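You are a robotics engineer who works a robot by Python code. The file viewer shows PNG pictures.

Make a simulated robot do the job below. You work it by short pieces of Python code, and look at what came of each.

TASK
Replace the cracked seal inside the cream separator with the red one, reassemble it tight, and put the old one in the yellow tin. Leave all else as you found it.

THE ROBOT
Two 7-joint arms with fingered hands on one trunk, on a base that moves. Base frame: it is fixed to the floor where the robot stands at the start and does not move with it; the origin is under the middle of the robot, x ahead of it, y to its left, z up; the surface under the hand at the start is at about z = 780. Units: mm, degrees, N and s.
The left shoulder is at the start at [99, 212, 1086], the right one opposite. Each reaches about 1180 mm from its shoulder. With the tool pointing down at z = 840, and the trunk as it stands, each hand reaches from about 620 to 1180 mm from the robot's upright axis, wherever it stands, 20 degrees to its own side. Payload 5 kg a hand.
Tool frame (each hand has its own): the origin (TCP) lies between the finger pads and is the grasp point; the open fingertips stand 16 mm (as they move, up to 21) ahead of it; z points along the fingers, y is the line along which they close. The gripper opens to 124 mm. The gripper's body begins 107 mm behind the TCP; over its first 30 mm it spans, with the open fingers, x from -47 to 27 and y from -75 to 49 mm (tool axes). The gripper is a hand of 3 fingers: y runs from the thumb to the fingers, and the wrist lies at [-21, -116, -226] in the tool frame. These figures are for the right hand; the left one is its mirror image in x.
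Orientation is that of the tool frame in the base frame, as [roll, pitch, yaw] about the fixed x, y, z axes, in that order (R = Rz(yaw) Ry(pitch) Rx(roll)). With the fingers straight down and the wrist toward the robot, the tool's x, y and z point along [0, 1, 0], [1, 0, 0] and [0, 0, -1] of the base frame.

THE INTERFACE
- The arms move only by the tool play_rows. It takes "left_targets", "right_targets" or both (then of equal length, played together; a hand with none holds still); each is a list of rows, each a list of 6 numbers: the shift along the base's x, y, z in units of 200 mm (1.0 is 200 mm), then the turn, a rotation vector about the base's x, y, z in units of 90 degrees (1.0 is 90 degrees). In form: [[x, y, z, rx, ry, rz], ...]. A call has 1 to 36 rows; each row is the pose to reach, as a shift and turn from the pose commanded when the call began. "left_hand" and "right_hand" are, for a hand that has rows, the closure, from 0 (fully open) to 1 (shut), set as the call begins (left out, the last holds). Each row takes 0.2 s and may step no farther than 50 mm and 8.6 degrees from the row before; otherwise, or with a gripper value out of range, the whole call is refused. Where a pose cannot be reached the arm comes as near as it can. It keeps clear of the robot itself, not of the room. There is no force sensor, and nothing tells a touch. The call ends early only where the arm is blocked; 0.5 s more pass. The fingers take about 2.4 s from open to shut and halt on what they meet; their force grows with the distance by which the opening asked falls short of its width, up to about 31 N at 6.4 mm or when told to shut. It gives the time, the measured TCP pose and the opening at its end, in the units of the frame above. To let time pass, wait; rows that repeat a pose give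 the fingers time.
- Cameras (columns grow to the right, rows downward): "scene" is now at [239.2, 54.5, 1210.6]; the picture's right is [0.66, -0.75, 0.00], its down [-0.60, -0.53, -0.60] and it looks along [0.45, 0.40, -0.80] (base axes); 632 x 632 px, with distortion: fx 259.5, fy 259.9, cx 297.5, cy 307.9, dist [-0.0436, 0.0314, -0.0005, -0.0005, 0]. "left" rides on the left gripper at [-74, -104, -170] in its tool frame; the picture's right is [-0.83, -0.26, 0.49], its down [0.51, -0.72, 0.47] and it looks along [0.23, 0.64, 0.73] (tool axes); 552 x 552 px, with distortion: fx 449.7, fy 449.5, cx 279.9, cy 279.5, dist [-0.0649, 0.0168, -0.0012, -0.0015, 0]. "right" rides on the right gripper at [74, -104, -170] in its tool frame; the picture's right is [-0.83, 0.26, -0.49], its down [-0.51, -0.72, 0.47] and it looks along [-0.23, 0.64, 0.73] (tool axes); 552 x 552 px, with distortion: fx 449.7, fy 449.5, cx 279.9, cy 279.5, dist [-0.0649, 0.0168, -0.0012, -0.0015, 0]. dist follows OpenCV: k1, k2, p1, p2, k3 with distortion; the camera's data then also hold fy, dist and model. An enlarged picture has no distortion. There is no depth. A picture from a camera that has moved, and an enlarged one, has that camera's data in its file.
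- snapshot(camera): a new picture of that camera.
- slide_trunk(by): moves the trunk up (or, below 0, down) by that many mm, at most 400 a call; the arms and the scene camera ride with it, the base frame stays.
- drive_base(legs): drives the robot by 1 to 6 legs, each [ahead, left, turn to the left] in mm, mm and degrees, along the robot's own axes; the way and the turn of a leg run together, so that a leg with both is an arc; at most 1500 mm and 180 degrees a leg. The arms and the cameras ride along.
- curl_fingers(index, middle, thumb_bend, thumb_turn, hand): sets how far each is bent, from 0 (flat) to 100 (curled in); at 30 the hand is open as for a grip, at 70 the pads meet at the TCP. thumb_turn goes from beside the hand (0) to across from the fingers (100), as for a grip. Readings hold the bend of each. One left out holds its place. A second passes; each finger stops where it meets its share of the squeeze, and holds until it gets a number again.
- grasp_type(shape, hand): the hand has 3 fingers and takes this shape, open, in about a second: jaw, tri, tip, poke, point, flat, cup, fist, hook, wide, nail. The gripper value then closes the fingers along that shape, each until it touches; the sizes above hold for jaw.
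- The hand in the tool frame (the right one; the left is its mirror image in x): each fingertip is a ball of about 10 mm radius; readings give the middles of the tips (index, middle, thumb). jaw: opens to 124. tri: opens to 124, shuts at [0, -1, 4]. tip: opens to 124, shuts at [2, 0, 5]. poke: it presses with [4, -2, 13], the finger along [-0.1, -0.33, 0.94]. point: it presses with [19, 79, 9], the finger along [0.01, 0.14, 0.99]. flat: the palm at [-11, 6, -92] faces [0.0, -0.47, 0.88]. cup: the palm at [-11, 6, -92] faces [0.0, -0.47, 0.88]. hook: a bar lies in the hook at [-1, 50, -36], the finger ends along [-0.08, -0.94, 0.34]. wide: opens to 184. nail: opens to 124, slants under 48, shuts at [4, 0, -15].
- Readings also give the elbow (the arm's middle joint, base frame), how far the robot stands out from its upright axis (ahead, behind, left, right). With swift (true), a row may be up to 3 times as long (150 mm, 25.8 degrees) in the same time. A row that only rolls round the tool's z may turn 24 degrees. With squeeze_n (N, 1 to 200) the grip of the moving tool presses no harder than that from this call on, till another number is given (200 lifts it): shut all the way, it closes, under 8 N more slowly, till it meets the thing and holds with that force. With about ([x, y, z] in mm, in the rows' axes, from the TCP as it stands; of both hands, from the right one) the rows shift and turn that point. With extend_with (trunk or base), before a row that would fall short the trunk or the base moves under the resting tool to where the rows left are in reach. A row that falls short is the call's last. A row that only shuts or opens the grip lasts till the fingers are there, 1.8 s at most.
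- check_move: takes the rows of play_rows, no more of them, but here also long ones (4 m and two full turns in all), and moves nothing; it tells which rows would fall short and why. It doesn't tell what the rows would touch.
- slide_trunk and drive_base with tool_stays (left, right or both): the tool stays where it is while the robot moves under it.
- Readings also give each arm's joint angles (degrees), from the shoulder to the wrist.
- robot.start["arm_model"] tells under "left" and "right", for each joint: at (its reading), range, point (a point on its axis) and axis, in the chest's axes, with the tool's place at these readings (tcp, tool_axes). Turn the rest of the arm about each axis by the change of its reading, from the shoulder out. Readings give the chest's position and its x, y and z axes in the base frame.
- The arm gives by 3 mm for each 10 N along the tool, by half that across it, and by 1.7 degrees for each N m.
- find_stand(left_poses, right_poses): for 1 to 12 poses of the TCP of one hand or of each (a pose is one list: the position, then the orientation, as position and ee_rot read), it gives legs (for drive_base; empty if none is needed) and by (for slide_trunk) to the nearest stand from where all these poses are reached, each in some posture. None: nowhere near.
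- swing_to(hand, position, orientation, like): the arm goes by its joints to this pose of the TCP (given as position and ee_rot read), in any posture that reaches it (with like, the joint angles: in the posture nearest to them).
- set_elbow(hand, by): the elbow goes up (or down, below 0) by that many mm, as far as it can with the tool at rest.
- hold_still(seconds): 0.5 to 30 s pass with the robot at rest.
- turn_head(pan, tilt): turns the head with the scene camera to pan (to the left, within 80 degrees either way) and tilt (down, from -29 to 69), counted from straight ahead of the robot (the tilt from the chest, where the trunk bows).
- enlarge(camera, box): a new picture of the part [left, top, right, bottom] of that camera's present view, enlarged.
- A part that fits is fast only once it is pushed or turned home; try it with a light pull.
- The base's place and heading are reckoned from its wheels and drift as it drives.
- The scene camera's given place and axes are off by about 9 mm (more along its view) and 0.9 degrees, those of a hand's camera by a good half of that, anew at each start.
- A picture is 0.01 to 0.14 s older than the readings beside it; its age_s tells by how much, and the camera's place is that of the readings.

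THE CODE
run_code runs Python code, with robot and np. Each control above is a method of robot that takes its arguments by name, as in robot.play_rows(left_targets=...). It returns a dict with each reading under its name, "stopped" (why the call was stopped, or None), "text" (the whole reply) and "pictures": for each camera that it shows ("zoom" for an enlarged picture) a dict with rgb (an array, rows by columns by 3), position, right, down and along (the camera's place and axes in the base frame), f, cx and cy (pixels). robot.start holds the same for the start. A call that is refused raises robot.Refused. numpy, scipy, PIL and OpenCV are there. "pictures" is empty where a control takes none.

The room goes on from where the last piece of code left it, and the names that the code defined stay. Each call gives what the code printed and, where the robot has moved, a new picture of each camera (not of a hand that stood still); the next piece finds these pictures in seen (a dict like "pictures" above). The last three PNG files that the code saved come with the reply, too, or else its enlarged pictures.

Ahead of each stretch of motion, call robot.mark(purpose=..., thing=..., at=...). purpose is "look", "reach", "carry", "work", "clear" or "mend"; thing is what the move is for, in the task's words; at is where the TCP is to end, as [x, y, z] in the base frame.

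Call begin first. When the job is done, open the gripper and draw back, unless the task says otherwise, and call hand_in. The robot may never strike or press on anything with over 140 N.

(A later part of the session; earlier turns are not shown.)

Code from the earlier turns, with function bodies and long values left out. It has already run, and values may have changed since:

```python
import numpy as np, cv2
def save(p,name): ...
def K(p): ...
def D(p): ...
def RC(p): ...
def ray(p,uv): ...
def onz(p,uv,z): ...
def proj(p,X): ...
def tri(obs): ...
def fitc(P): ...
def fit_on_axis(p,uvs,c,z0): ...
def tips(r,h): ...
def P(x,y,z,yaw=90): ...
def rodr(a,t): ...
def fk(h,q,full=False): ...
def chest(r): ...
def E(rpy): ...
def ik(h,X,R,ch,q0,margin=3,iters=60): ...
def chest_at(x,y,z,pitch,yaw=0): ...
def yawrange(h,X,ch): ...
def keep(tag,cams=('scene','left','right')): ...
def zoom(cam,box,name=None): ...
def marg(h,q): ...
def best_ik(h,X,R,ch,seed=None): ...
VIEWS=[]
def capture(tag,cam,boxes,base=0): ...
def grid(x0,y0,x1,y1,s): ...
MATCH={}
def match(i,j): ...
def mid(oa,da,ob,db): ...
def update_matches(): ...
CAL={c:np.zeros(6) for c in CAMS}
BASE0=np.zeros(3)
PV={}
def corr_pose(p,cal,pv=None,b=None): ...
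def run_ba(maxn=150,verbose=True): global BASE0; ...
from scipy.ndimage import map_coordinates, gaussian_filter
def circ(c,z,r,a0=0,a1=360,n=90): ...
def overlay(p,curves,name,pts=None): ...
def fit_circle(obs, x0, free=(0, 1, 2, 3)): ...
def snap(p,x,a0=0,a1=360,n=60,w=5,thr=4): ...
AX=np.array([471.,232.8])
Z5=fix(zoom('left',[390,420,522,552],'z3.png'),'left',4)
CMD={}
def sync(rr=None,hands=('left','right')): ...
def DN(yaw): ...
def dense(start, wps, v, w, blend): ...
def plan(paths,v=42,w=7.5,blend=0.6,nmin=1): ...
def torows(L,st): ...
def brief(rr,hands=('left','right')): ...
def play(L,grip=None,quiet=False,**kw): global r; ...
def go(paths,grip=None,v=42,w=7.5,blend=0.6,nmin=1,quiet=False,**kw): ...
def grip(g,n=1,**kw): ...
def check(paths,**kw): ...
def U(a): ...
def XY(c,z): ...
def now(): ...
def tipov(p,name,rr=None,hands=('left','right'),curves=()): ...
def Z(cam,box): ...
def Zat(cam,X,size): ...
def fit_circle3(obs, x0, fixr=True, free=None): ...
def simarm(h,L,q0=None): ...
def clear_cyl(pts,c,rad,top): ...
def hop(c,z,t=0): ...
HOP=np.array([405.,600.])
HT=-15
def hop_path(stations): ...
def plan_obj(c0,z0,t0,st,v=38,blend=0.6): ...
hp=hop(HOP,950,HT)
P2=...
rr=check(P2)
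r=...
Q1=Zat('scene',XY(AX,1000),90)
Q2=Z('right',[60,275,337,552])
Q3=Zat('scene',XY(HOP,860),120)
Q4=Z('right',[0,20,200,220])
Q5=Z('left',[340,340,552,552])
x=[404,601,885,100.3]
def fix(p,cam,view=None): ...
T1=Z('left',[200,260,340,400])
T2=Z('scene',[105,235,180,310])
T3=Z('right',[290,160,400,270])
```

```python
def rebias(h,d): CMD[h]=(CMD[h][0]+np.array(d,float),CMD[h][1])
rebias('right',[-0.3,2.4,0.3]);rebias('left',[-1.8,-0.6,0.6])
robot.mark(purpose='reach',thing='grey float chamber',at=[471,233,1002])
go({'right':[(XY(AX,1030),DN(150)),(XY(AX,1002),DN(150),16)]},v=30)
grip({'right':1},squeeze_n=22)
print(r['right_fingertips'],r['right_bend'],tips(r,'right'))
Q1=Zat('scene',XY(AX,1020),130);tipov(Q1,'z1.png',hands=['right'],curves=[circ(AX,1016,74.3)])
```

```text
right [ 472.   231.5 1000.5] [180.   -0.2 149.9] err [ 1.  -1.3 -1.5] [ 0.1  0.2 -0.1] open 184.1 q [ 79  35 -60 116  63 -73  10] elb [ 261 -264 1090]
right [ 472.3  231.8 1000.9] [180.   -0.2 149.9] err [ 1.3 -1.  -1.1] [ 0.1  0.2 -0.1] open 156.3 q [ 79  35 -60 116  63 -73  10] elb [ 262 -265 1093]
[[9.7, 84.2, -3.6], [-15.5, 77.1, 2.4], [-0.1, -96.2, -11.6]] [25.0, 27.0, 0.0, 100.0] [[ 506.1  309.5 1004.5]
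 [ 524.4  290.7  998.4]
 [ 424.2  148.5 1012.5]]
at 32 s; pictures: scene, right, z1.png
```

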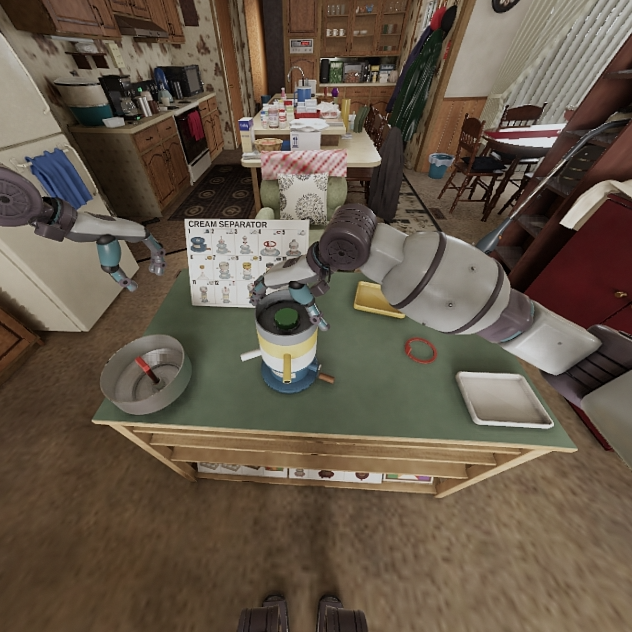

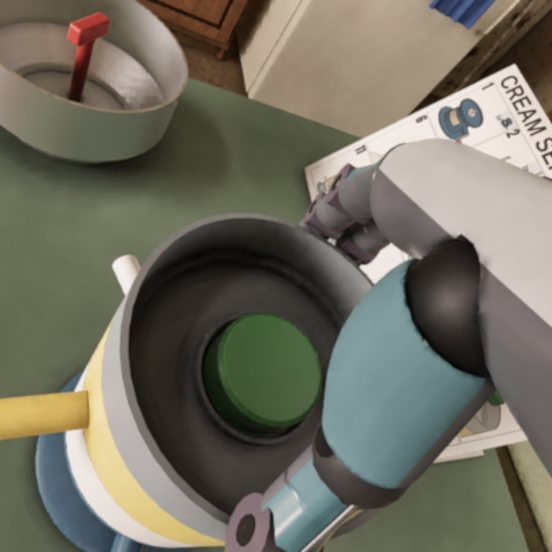

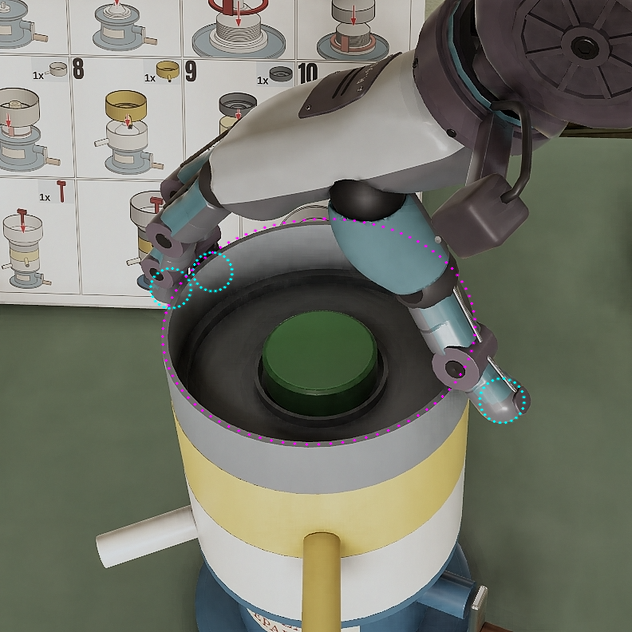

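```python
G1=Zat('scene',XY(AX,1000),80);G2=Z('right',[100,200,400,500])
save(G1,'z1.png');save(G2,'z2.png')
overlay(G1,[circ(AX,1016,71.3),circ(AX,995,71.3),circ(AX,1006,26),circ(AX,992,32)],'z3.png')
```

```text
at 32 s; pictures: z1.png, z2.png, z3.png
```

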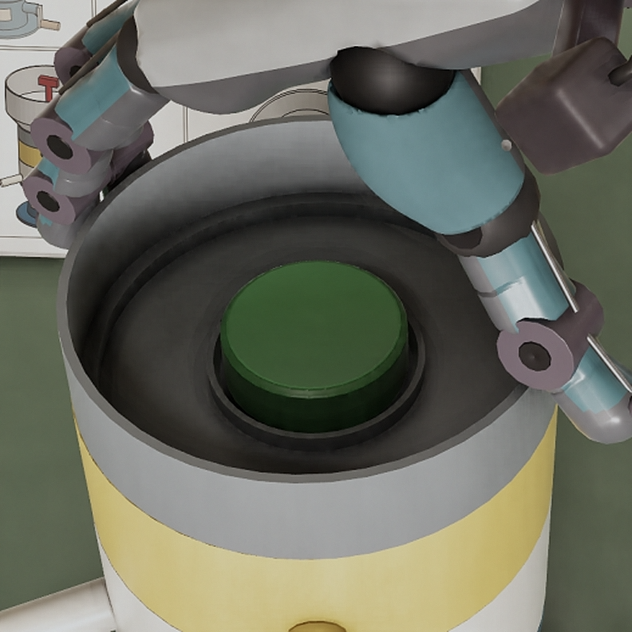

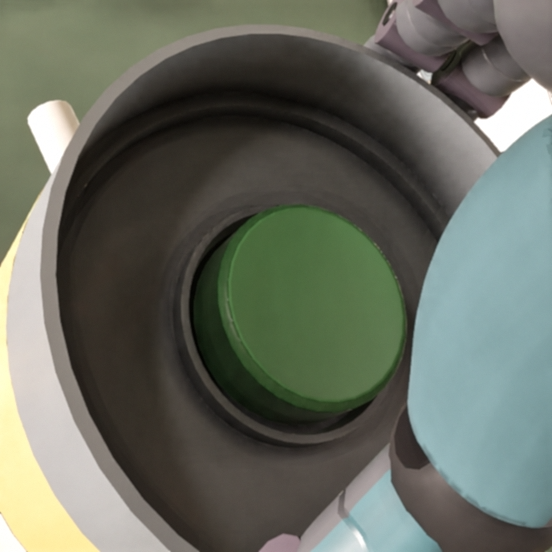

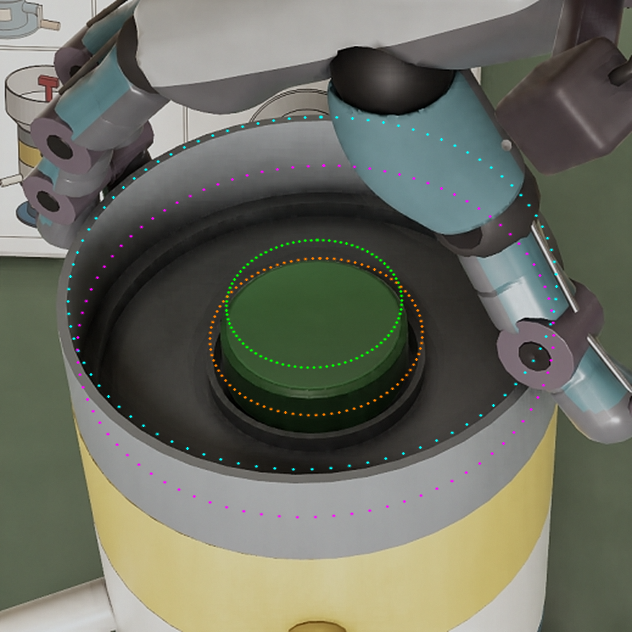

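```python
def Rx(a): return E([a,0,0])
def wallpose(c,z,yaw,rad=72.8,tau=8,hand='right'):
    # z = height of the fingertip centres; thumb outside, fingers inside
    R=DN(yaw)@Rx(-tau);y=DN(yaw)[:,1]
    T=XY(c,z)-y*rad+DN(yaw)[:,0]*(2 if hand=='right' else -2)
    return (T-R@np.array([0,-0.7,4.5]),R)
robot.mark(purpose='mend',thing='grey float chamber',at=list(map(float,wallpose(AX,1003,150)[0])))
grip({'right':0},squeeze_n=200,quiet=True)
pre=wallpose(AX,1048,150)
go({'right':[(XY(AX,1045),DN(150)),pre]},v=30,quiet=True)
r=robot.grasp_type(shape='jaw',hand='right')
grip({'right':0.68},quiet=True)
G1=Zat('scene',XY(AX,1020),110);tipov(G1,'z1.png',hands=['right'],curves=[circ(AX,1015,74.3)]);brief(r,['right'])
G2=Z('right',[60,100,400,440]);tipov(G2,'z2.png',hands=['right'],curves=[circ(AX,1015,74.3)])
```

```text
right [ 429.8  168.9 1051.4] [172.2   0.2 150. ] err [-3.1 -1.9 -1.2] [-0.3 -0.1 -0. ] open 39.8 q [ 76  47 -53 127  68 -67  10] elb [ 201 -348 1109]
at 38 s; pictures: scene, right, z1.png, z2.png
```

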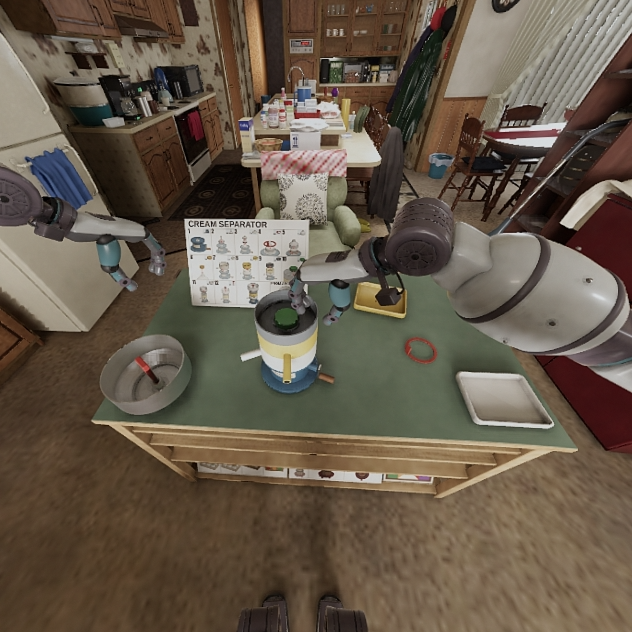

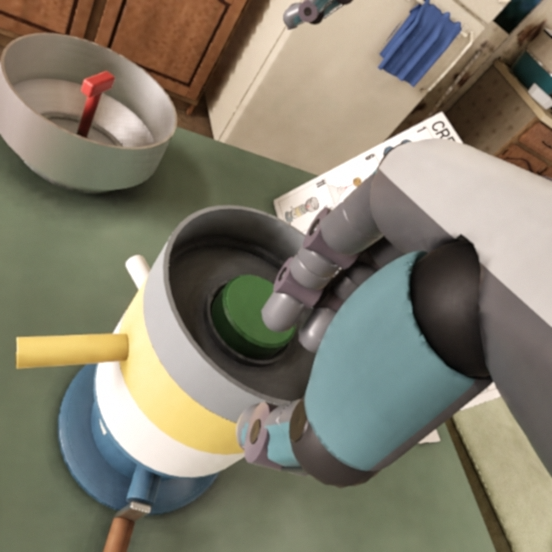

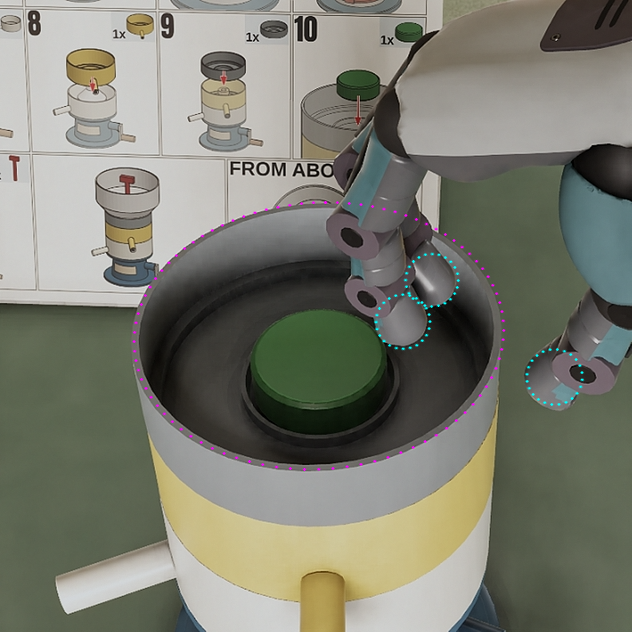

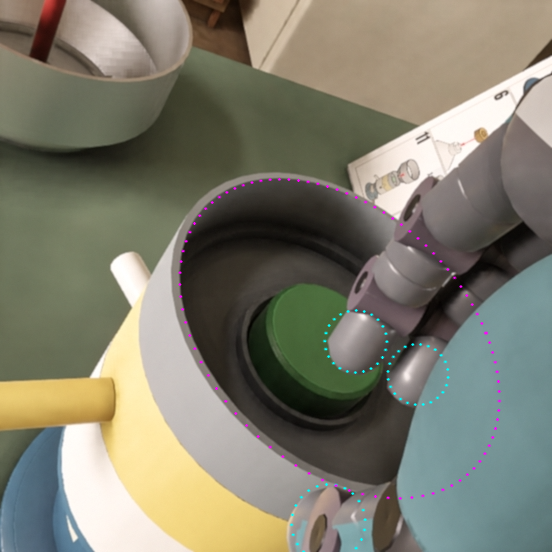

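```python
from scipy.optimize import minimize
def circ3(x,rad,dz=0,a0=0,a1=360,n=120):
    nrm=np.array([np.tan(np.radians(x[3])),np.tan(np.radians(x[4])),1.]);nrm/=np.linalg.norm(nrm)
    e1=np.cross([0,1,0],nrm);e1/=np.linalg.norm(e1);e2=np.cross(nrm,e1);a=np.radians(np.linspace(a0,a1,n,endpoint=False))
    return np.array(x[:3])+dz*nrm+rad*(np.cos(a)[:,None]*e1+np.sin(a)[:,None]*e2)
def pin(p,X):
    c=(X-p['position'])@RC(p);return c[:,:2]/c[:,2:]*p['f']+[p['cx'],p['cy']]
def grads(p,s):
    im=np.sqrt(p['rgb'].astype(float));return [(gaussian_filter(im[:,:,c],s,order=(0,1)),gaussian_filter(im[:,:,c],s,order=(1,0))) for c in range(3)]
def fit_photo(pics,x0,edges,free=(0,1,2),sig=(3,1.5,0.9),step=2.0):
    # x=[cx,cy,z,tiltx,tilty,dr]; edges: (radius,dz) or (radius,dz,'near')
    x=np.array(list(x0)+[0]*(6-len(x0)),float);free=list(free)
    for s in sig:
        G=[grads(p,s) for p in pics]
        def sc(v):
            y=x.copy();y[free]=v;tot=0
            for p,g in zip(pics,G):
                az=np.degrees(np.arctan2(*(p['position'][:2]-y[:2])[::-1]))
                for e in edges:
                    rng=(0,360) if len(e)<3 else ((az-70,az+70) if e[2]=='near' else (az+110,az+250) if e[2]=='far' else e[2])
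                    u=pin(p,circ3(y,e[0]+y[5],e[1],*rng));t=np.gradient(u,axis=0);t/=np.linalg.norm(t,axis=1)[:,None]
                    co=[u[:,1],u[:,0]]
                    m=sum((map_coordinates(gx,co,order=1)*t[:,1]-map_coordinates(gy,co,order=1)*t[:,0])**2 for gx,gy in g)
                    tot+=(m**0.25).mean()*(rng[1]-rng[0])/360
            return -tot
        v0=x[free];sim=np.vstack([v0]+[v0+np.eye(len(free))[k]*step*s/3*(0.7 if free[k]>2 else 1) for k in range(len(free))])
        o=minimize(sc,v0,method='Nelder-Mead',options=dict(initial_simplex=sim,xatol=0.03,fatol=1e-5,maxiter=600));x[free]=o.x
    return x,round(-o.fun,3)
RE=[(74.3,0),(71.3,0)]
for n,ps,fr in (('s',[G1],(0,1,2)),('r',[G2],(0,1,2)),('b',[G1,G2],(0,1,2,5)),('bt',[G1,G2],(0,1,2,3,4,5))): print(n,fit_photo(ps,[470,233,1015],RE,fr))
xg,_=fit_photo([G1,G2],[470,233,1015],RE,(0,1,2,5))
overlay(G1,[circ3(xg,74.3+xg[5]),circ3(xg,71.3+xg[5])],'z1.png');overlay(G2,[circ3(xg,74.3+xg[5]),circ3(xg,71.3+xg[5])],'z2.png')
```

```text
s (array([ 469.9,  233.8, 1015.3,    0. ,    0. ,    0. ]), np.float64(2.368))
r (array([ 467.2,  233.5, 1017.2,    0. ,    0. ,    0. ]), np.float64(1.651))
b (array([ 471.2,  233.9, 1014. ,    0. ,    0. ,    0.2]), np.float64(3.409))
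bt (array([ 471.1,  233.9, 1014. ,   -0.1,   -0.1,    0.2]), np.float64(3.42))
at 38 s; pictures: z1.png, z2.png
```

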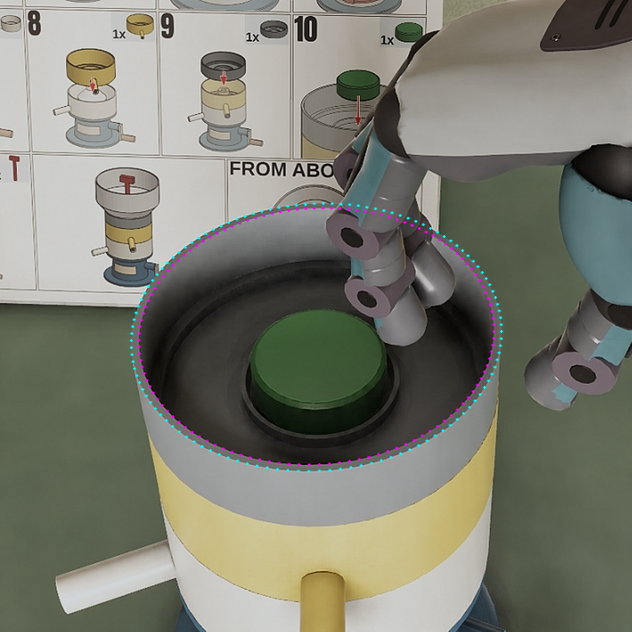

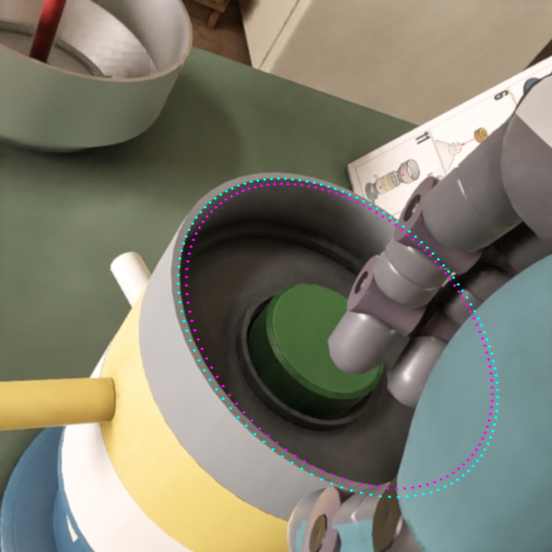

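```python
AX=np.array([470.,233.5])
sync(r,['right'])
gp=wallpose(AX,1003,150)
robot.mark(purpose='reach',thing='grey float chamber',at=list(map(float,gp[0])))
go({'right':[gp]},v=18)
grip({'right':1})
print(r['right_fingertips']);GR={'grey':(r,CMD['right'])}
robot.mark(purpose='carry',thing='grey float chamber',at=[560,-40,810])
go({'right':[(gp[0]+[0,0,25],gp[1])]},v=10)
print(r['right_fingertips'])
G1=Zat('scene',XY(AX,1020),110);G2=Z('right',[60,100,400,440])
for p,n in((G1,'z1.png'),(G2,'z2.png')):
    x,s=fit_photo([p],[*AX,1038],RE,(0,1,2,3,4),sig=(6,3,1.5,.9));print(x,s);overlay(p,[circ3(x,74.3),circ3(x,71.3)],n)
```

```text
right [ 435.6  171.7 1009.8] [171.8  -0.2 150. ] err [3.7 0.2 2.2] [ 0.3  0.1 -0. ] open 40.2 q [ 72  47 -54 126  65 -63   8] elb [ 191 -345 1091]
right [ 435.2  171.2 1009.5] [171.8  -0.2 150. ] err [ 3.3 -0.3  1.9] [ 0.3  0.1 -0. ] open 1.8 q [ 72  47 -54 126  65 -63   8] elb [ 191 -345 1091]
[[9.3, 5.9, 3.9], [-14.3, 7.8, 4.5], [0.6, -11.5, 3.4]]
right [ 436.   171.8 1034.4] [172.   -0.3 150. ] err [4.1 0.3 1.8] [ 0.1  0.3 -0. ] open 0.5 q [ 74  47 -53 126  67 -65   9] elb [ 195 -342 1099]
[[12.5, 3.9, 3.6], [-17.4, 5.0, 3.6], [-0.9, -7.9, 2.1]]
[ 485.2  237.5 1019.     1.8    8.5    0. ] 1.985
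[ 480.   247.1 1032.4  -10.     9.7    0. ] 0.919
at 43 s; pictures: scene, right, z1.png, z2.png
```

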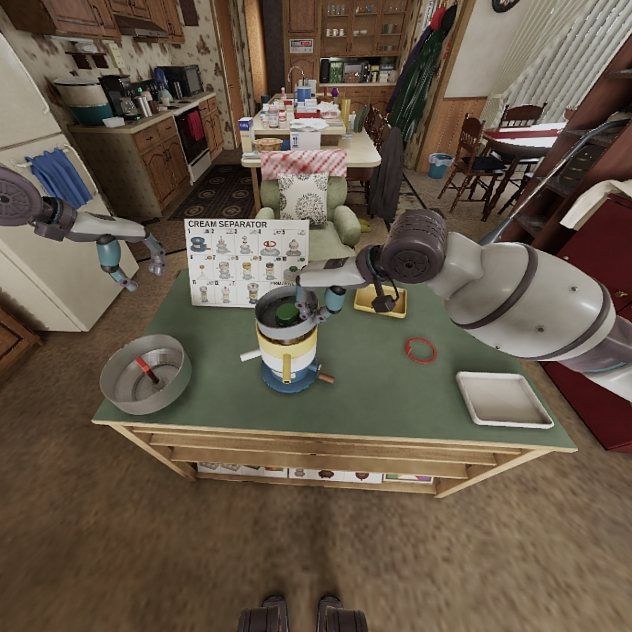

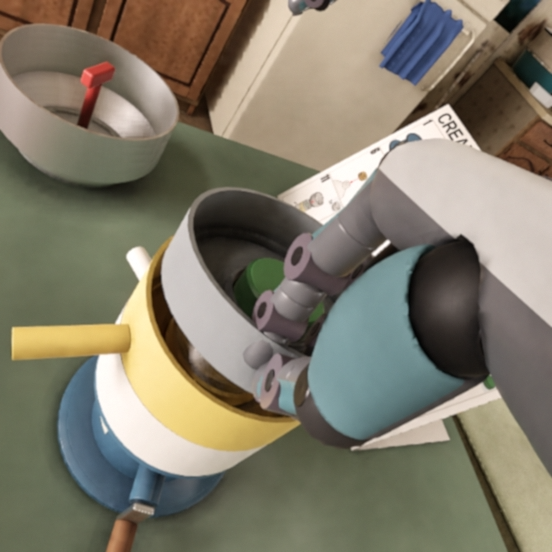

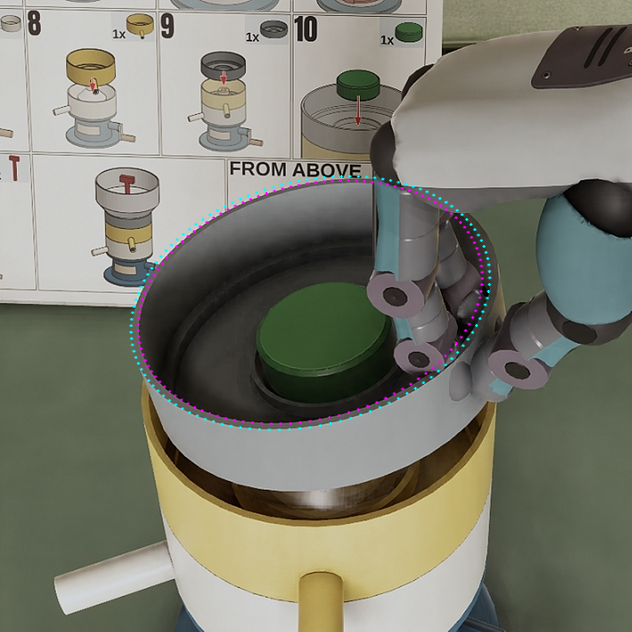

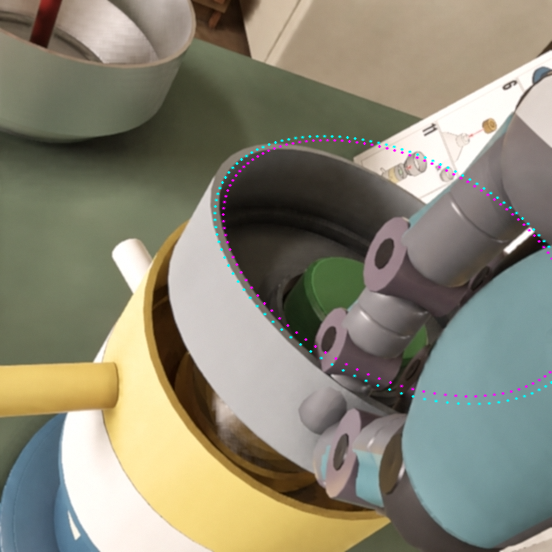

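```python
robot.mark(purpose='mend',thing='grey float chamber',at=list(map(float,gp[0])))
go({'right':[(gp[0]+[0,0,-1.5],gp[1])]},v=10)
grip({'right':0.66})
rebias('right',[3.1,0.3,1.5])
G1=Zat('scene',XY(AX,1000),110);G2=Z('right',[60,100,400,440])
for p,n in((G1,'z1.png'),(G2,'z2.png')):
    x,s=fit_photo([p],[*AX,1015.5],RE,(0,1,2,3,4));print(x,s);overlay(p,[circ3(x,74.3),circ3(x,71.3)],n)
```

```text
right [ 436.1  172.5 1010.6] [171.7   0.  150. ] err [4.2 1.  4.5] [ 0.3 -0.2  0. ] open 0.5 q [ 72  47 -54 126  65 -63   8] elb [ 187 -344 1090]
right [ 436.5  170.9 1008.3] [171.8  -0.3 150. ] err [ 4.6 -0.6  2.2] [ 0.3  0.2 -0. ] open 41.4 q [ 72  47 -54 126  65 -63   8] elb [ 186 -344 1088]
[491.9 233.3 985.9   0.    3.8   0. ] 1.683
[ 483.3  251.2 1001.1  -11.    -1.1    0. ] 1.465
at 46 s; pictures: scene, right, z1.png, z2.png
```

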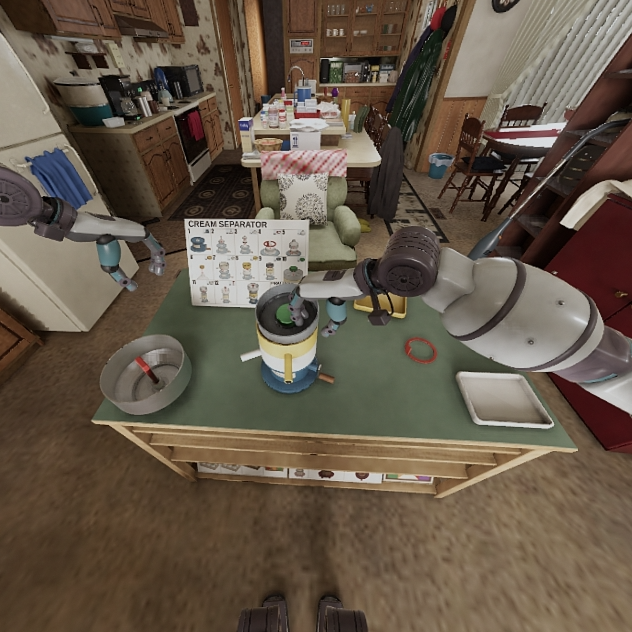

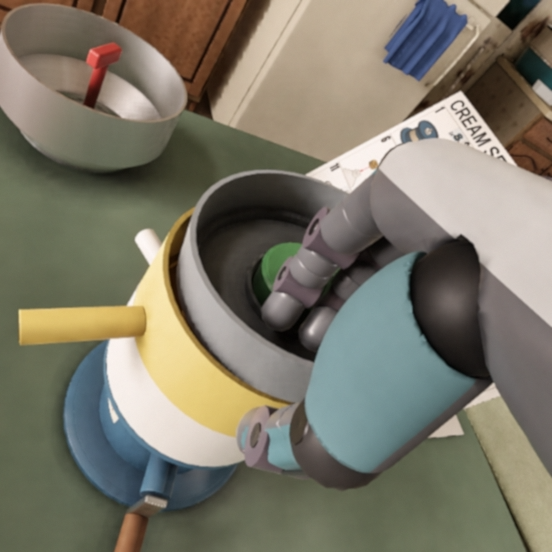

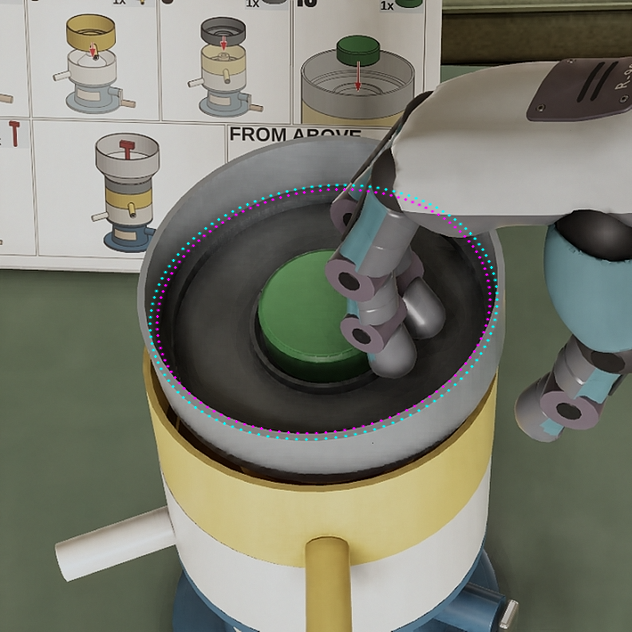

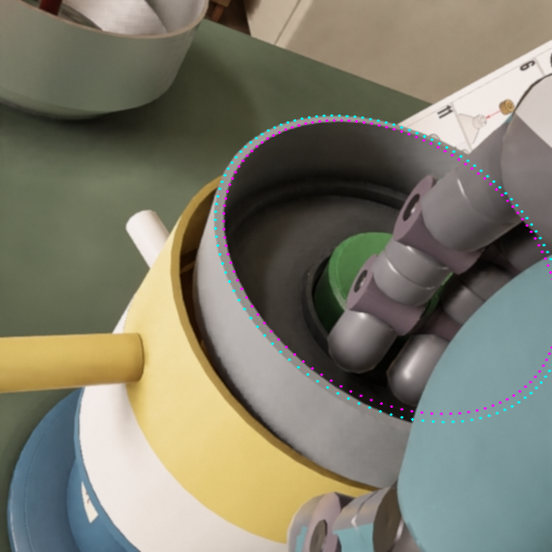

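```python
o1=[(138,300),(150,232),(200,172),(260,144),(320,135),(470,195),(504,275),(497,335),(455,395),(390,429),(310,440),(230,425),(165,375)]
o2=[(400,124),(340,115),(280,127),(235,162),(215,215),(222,280),(265,345),(330,394),(410,421)]
x,e=fit_circle3([(G1,o1),(G2,o2)],[*AX,1020,74.3]);print(x,e)
xg,s=fit_photo([G1,G2],[x[0],x[1],x[2],x[4],x[5]],RE,(0,1,2,3,4),sig=(1.5,.9));print(xg,s)
G3=Zat('scene',XY(AX,930),130)
xy,s=fit_photo([G3],[*AX,982],[(74.3,0,'near'),(71.3,0,'near'),(74.3,-51,'near'),(74.3,-111,'near')],(0,1,2));print(xy,s)
overlay(G3,[circ3(xg,74.3),circ3(xy,74.3),circ3(xy,74.3,-51),circ3(xy,74.3,-111)],'z1.png')
save(Zat('scene',XY(AX,995),70),'z2.png');save(Z('right',[130,160,330,360]),'z3.png')
```

```text
[ 473.2  232.3 1019.1   74.3  -10.9    1.2] 0.79
[ 472.2  232.1 1020.7   -9.5    3.1    0. ] 3.174
[470.7 233.7 979.9   0.    0.    0. ] 2.197
at 46 s; pictures: z1.png, z2.png, z3.png
```

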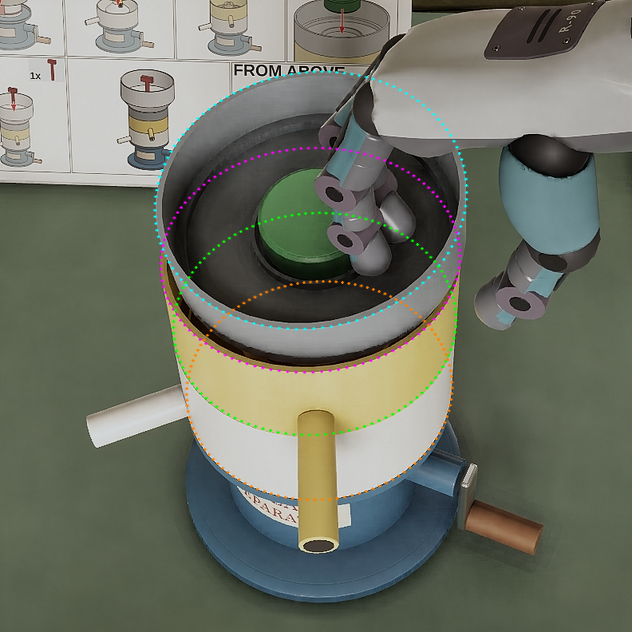

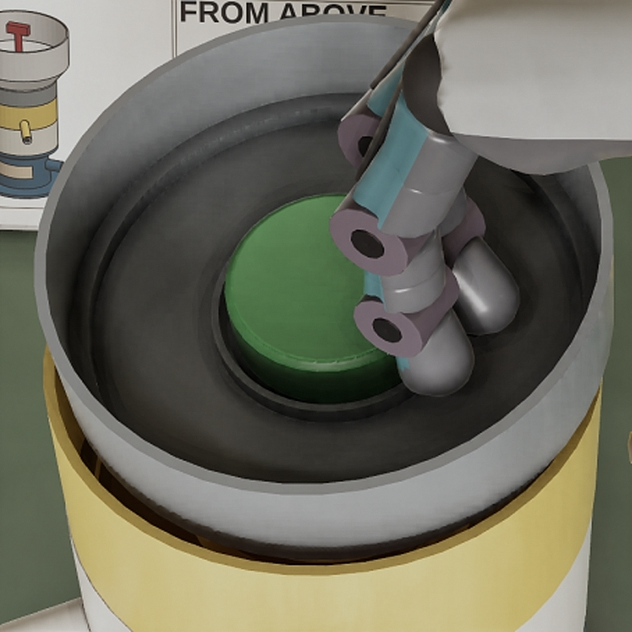

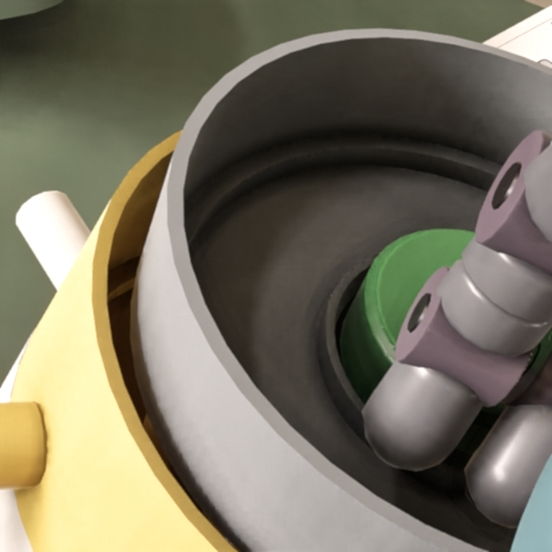

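```python
def objR(x,yaw=0):
    n=np.array([np.tan(np.radians(x[3])),np.tan(np.radians(x[4])),1.]);n/=np.linalg.norm(n);ax=np.cross([0,0,1],n);s=np.linalg.norm(ax)
    return (rodr(ax,np.arcsin(s)) if s>1e-9 else np.eye(3))@E([0,0,yaw])
def hands_of(O,rel): return {h:(O[0]+O[1]@p,O[1]@R) for h,(p,R) in rel.items()}
def plan_two(O0,wps,rel,v=38,w=6,blend=0.6):
    CMD['obj']=O0;Lo=plan({'obj':wps},v=v,w=w,blend=blend)['obj'];del CMD['obj']
    return {h:[hands_of(O,rel)[h] for O in Lo] for h in rel}
REL={'right':wallpose((0,0),-13,150,tau=12),'left':wallpose((0,0),-13,-30,tau=12,hand='left')}
Og=(np.array([472.5,232.2,1020.]),objR([0,0,0,-10,2.3]))
hg=hands_of(Og,REL);up=Og[1][:,2]
print(hg['right'][0],hg['left'][0],CMD['right'][0])
P3={'left':[(np.array([515,400,1090]),DN(5)@Rx(-6)),(hg['left'][0]+up*60,hg['left'][1]),(hg['left'][0]+up*40,hg['left'][1],20)],'right':[hg['right']]}
rr=check(P3)
rr2=robot.check_move(**{h+'_targets':torows([hands_of(O,REL)[h] for O in [(Og[0]+up*40,Og[1]),Og,(XY(AX,1035),np.eye(3)),(XY(AX,1015),np.eye(3))]],CMD[h]) for h in REL});print(rr2['text'])
```

```text
[ 436.1  169.5 1007.5] [ 508.5  296.2 1015.2] [ 435.   171.8 1007.6]
15 rows: every row is in reach
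left fingertips at the last pose, as now bent (base frame): [[478.0, 274.0, 1054.0], [499.0, 262.0, 1057.0], [520.0, 326.0, 1046.0]]
right fingertips at the last pose, as now bent (base frame): [[443.0, 201.0, 1008.0], [464.0, 189.0, 1012.0], [423.0, 143.0, 996.0]]
every row is in reach
left fingertips at the last pose, as now bent (base frame): [[482.0, 274.0, 1009.0], [503.0, 261.0, 1008.0], [522.0, 327.0, 996.0]]
right fingertips at the last pose, as now bent (base frame): [[439.0, 202.0, 1007.0], [460.0, 190.0, 1007.0], [417.0, 145.0, 996.0]]
at 46 s; pictures: scene
```

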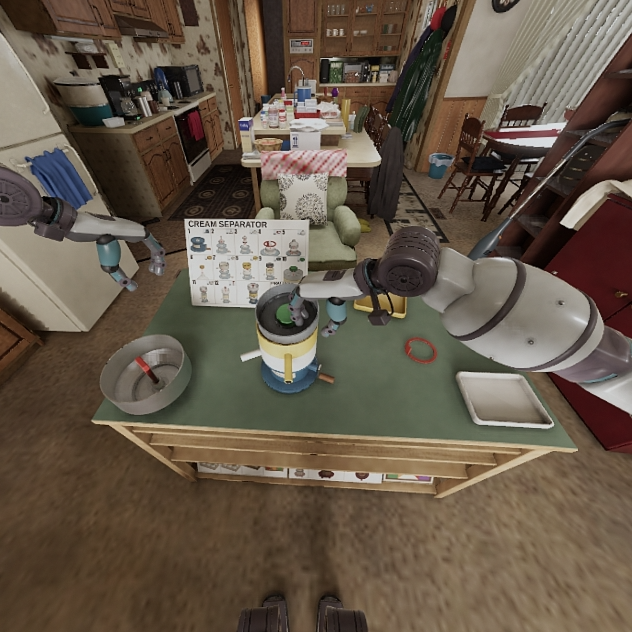

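```python
robot.mark(purpose='mend',thing='grey float chamber',at=list(map(float,hg['left'][0])))
go({'left':[(np.array([515,400,1090]),DN(5)@Rx(-6)),(hg['left'][0]+up*60,hg['left'][1]),(hg['left'][0],hg['left'][1],18)],'right':[hg['right']]},grip={'left':0.72,'right':0.72})
grip({'left':1,'right':1},squeeze_n=14)
print(r['left_fingertips'],r['right_fingertips'])
G1=Zat('scene',XY(AX,1020),120);G2=Z('right',[60,100,400,440])
for p,n in((G1,'z1.png'),(G2,'z2.png')):
    x,s=fit_photo([p],[472.2,232.1,1020.7,-9.5,3.1],RE,(0,1,2,3,4));print(x,s);overlay(p,[circ3(x,74.3),circ3(x,71.3)],n)
```

```text
left [ 509.3  296.6 1013.8] [171.1  -9.9 -30.2] err [ 0.8  0.4 -1.4] [-0.  -0.1  0.1] open 31.6 q [ 80  42 -54  96 110 -84 -77] elb [ 240  708 1117]
right [ 436.4  170.2 1006.6] [164.9   9.7 149.7] err [ 0.3  0.7 -0.9] [ 0.1  0.1 -0. ] open 34.0 q [ 68  50 -54 131  52 -56   8] elb [ 161 -361 1078]
left [ 509.3  296.7 1013.9] [171.1  -9.9 -30.2] err [ 0.8  0.5 -1.3] [-0.  -0.1  0.1] open 0.2 q [ 80  42 -54  96 110 -84 -77] elb [ 240  708 1117]
right [ 436.4  169.8 1006.2] [165.    9.7 149.7] err [ 0.3  0.3 -1.3] [-0.   0.1 -0. ] open 0.0 q [ 68  50 -54 131  52 -56   8] elb [ 162 -358 1081]
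[[-8.2, 9.5, 5.3], [15.7, 12.5, 5.8], [-0.6, -7.6, 3.6]] [[10.4, 9.2, 4.4], [-16.5, 9.5, 4.3], [0.4, -11.5, 3.2]]
[ 474.2  233.1 1019.7   -9.2    2.7    0. ] 2.092
[ 485.5  250.8 1007.2   -8.9   -0.2    0. ] 1.484
at 53 s; pictures: scene, right, left, z1.png, z2.png
```

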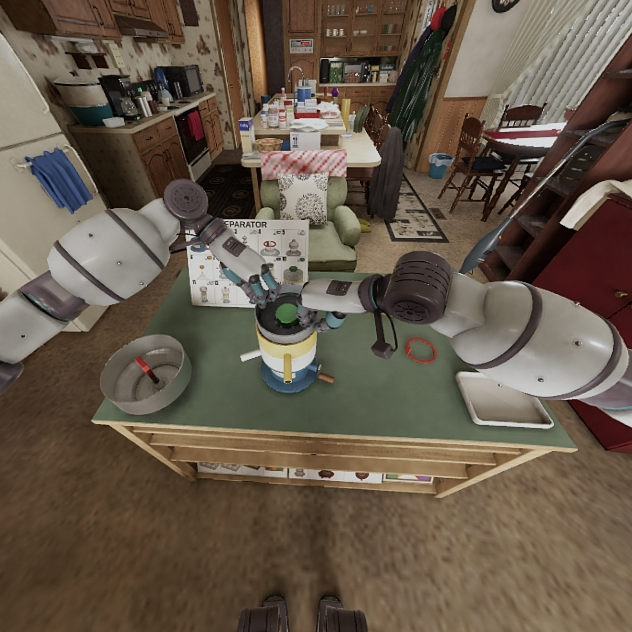

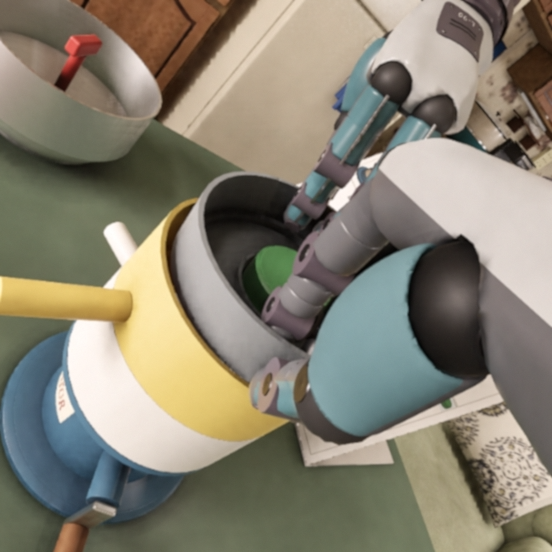

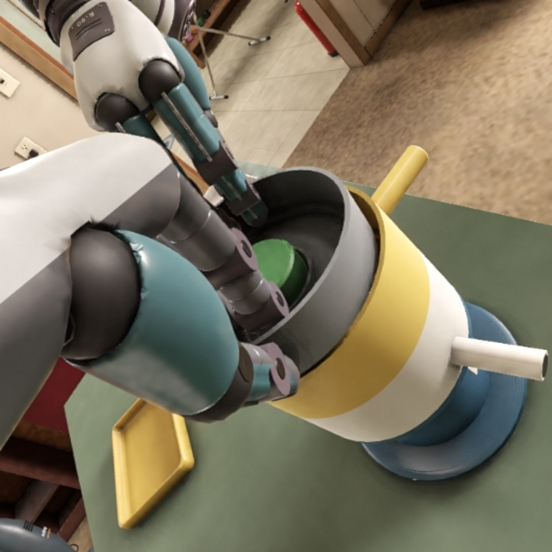

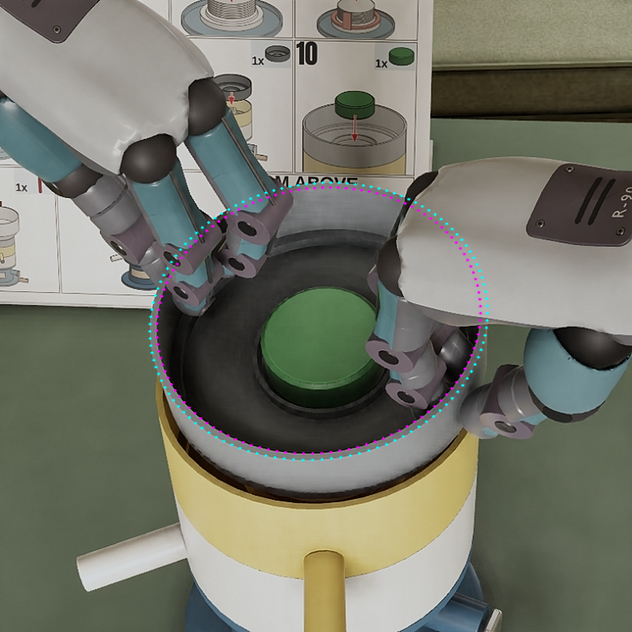

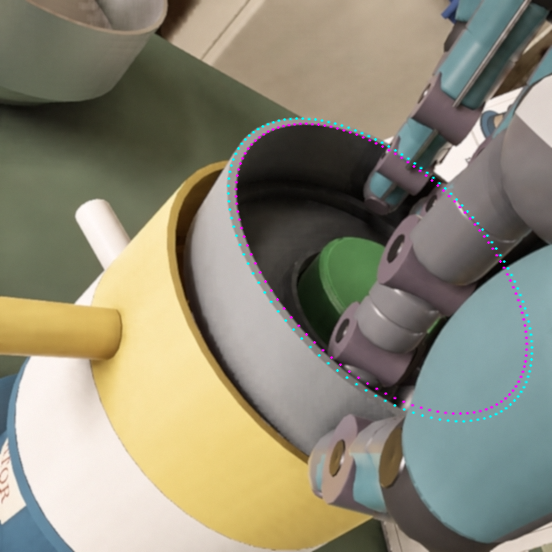

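```python
robot.mark(purpose='mend',thing='grey float chamber',at=list(map(float,hands_of((XY(AX,1014),np.eye(3)),REL)['right'][0])))
O1=(XY(AX-[1,0],1031),objR([0,0,0,-0.6,-0.4]))
play(plan_two(Og,[(Og[0]+[0,0,12],objR([0,0,0,-4,0.7])),O1],REL,v=7,w=3.5))
def ringfit(p,x0,free=(0,1,2,3,4),ed=None,sig=(3,1.5,.9)): return fit_photo([p],x0,ed or RE+[(74.3,-34,'near')],free,sig=sig)
G1=Zat('scene',XY(AX,1000),120)
x,s=ringfit(G1,[*AX,1031]);print('grey',x,s)
YE=[(74.3,0,'near'),(71.3,0,'near'),(74.3,-51,'near')]
xy,s=fit_photo([G1],[*AX,981],YE,(0,1,2));print('yellow',xy,s)
overlay(G1,[circ3(x,74.3),circ3(x,74.3,-34),circ3(xy,74.3)],'z1.png')
G2=Z('right',[60,100,400,440]);G3=Z('left',[200,120,520,440])
overlay(G2,[circ3(x,74.3),circ3(x,74.3,-34),circ3(xy,74.3)],'z2.png');overlay(G3,[circ3(x,74.3),circ3(x,74.3,-34),circ3(xy,74.3)],'z3.png')
```

```text
right [ 431.7  171.1 1021.4] [167.    0.2 150.1] err [ 0.9 -0.2 -0.3] [ 0.4 -0.1  0.1] open 0.0 q [ 70  49 -53 128  65 -58   8] elb [ 170 -355 1093]
left [ 504.6  299.8 1021.7] [168.5  -0.5 -30. ] err [ 0.7  2.  -1.7] [-0.2 -0.1  0. ] open 0.2 q [ 83  40 -56  91 115 -90 -72] elb [ 261  695 1130]
grey [ 472.8  234.6 1028.4    0.7    0.1    0. ] 2.71
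yellow [468.9 234.  982.7   0.    0.    0. ] 1.572
at 54 s; pictures: scene, right, left, z1.png, z2.png, z3.png
```

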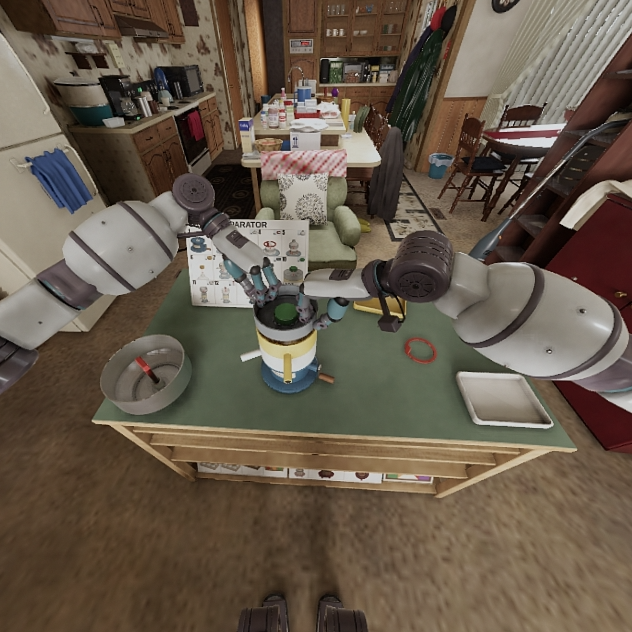

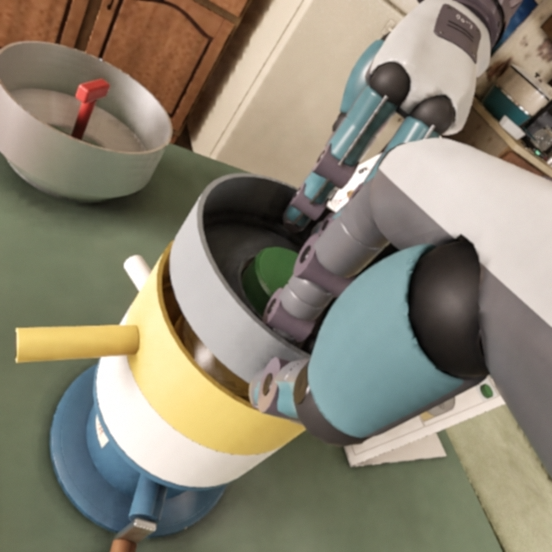

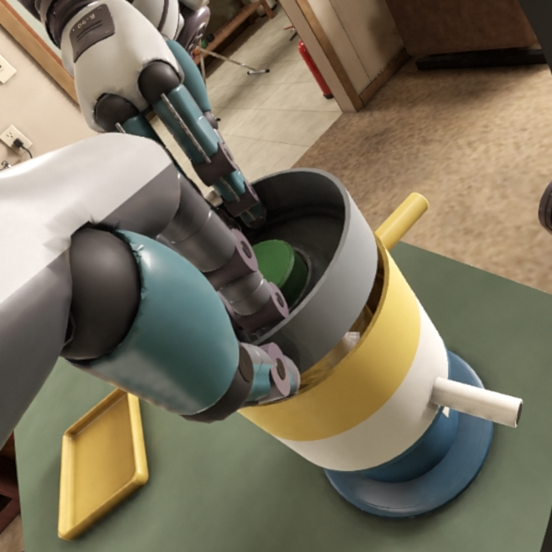

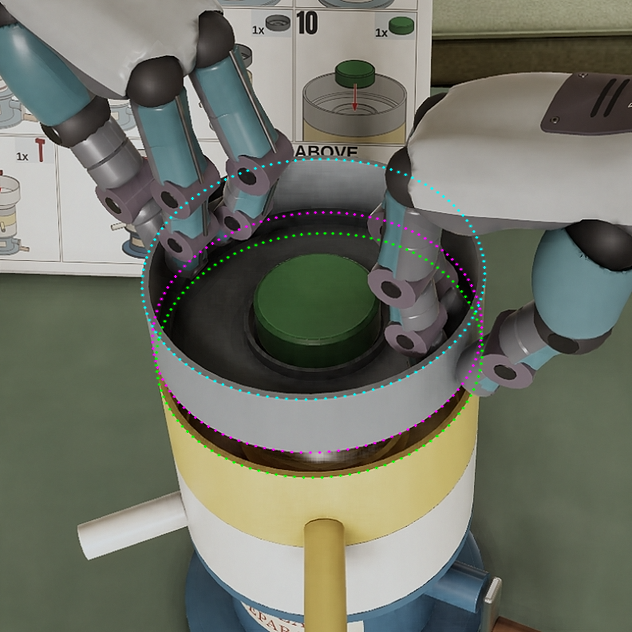

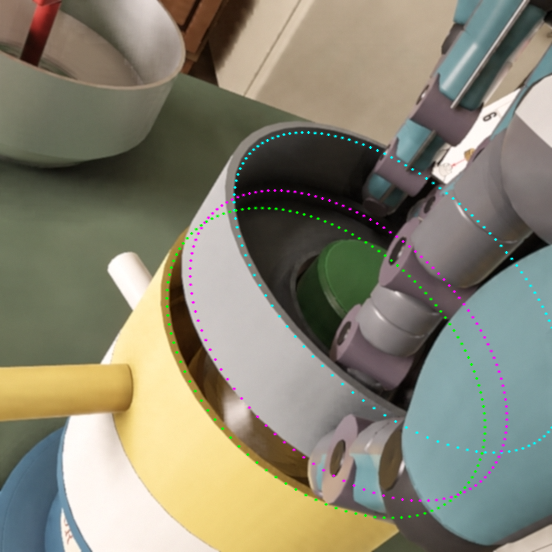

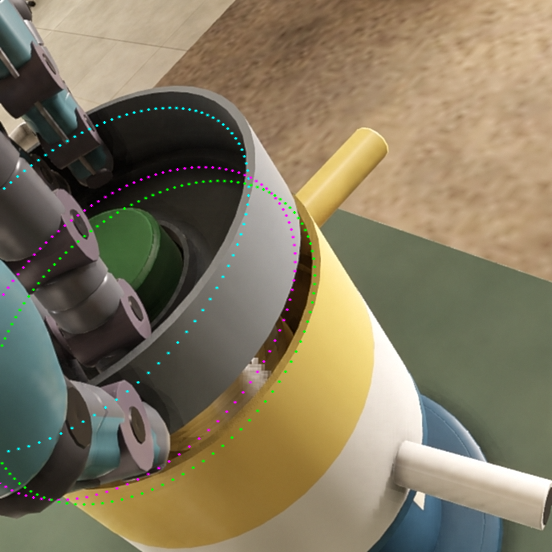

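```python
SE=[(74.3,0,'near'),(71.3,0,'near'),(74.3,-51,'near'),(74.3,-111,'near')]
G1b=Zat('scene',XY(AX,940),130);G2b=Z('right',[20,150,420,550]);G3b=Z('left',[170,150,552,532])
def shifted(p,d):
    q=dict(p);q['position']=p['position']+d;return q
Y0=np.array([470,233.8,981.5]);ps=[]
for p,n,rng in((G1b,'z1.png',(110,250)),(G2b,'z2.png',(150,255)),(G3b,'z3.png',(60,170))):
    ed=[(e[0],e[1],rng) for e in SE]
    xy,s=fit_photo([p],Y0,ed,(0,1,2),sig=(5,3,1.5,.9));print('static',xy,s);ps.append(shifted(p,Y0-xy[:3]))
GE=RE+[(74.3,-34,(130,200))]
xg,s=fit_photo(ps,[*AX,1031],GE,(0,1,2,3,4));print(xg,s)
for p,n in zip(ps,('z1.png','z2.png','z3.png')): overlay(p,[circ3(xg,74.3),circ3(xg,74.3,-34)]+[circ3([*Y0,0,0],e[0],e[1]) for e in SE],n)
```

```text
static [469.9 234.2 981.3   0.    0.    0. ] 2.274
static [465.9 234.5 984.6   0.    0.    0. ] 1.43
static [463.6 232.9 983.5   0.    0.    0. ] 1.385
[ 471.6  233.9 1030.9   -0.2    0.5    0. ] 6.133
at 54 s; pictures: z1.png, z2.png, z3.png
```

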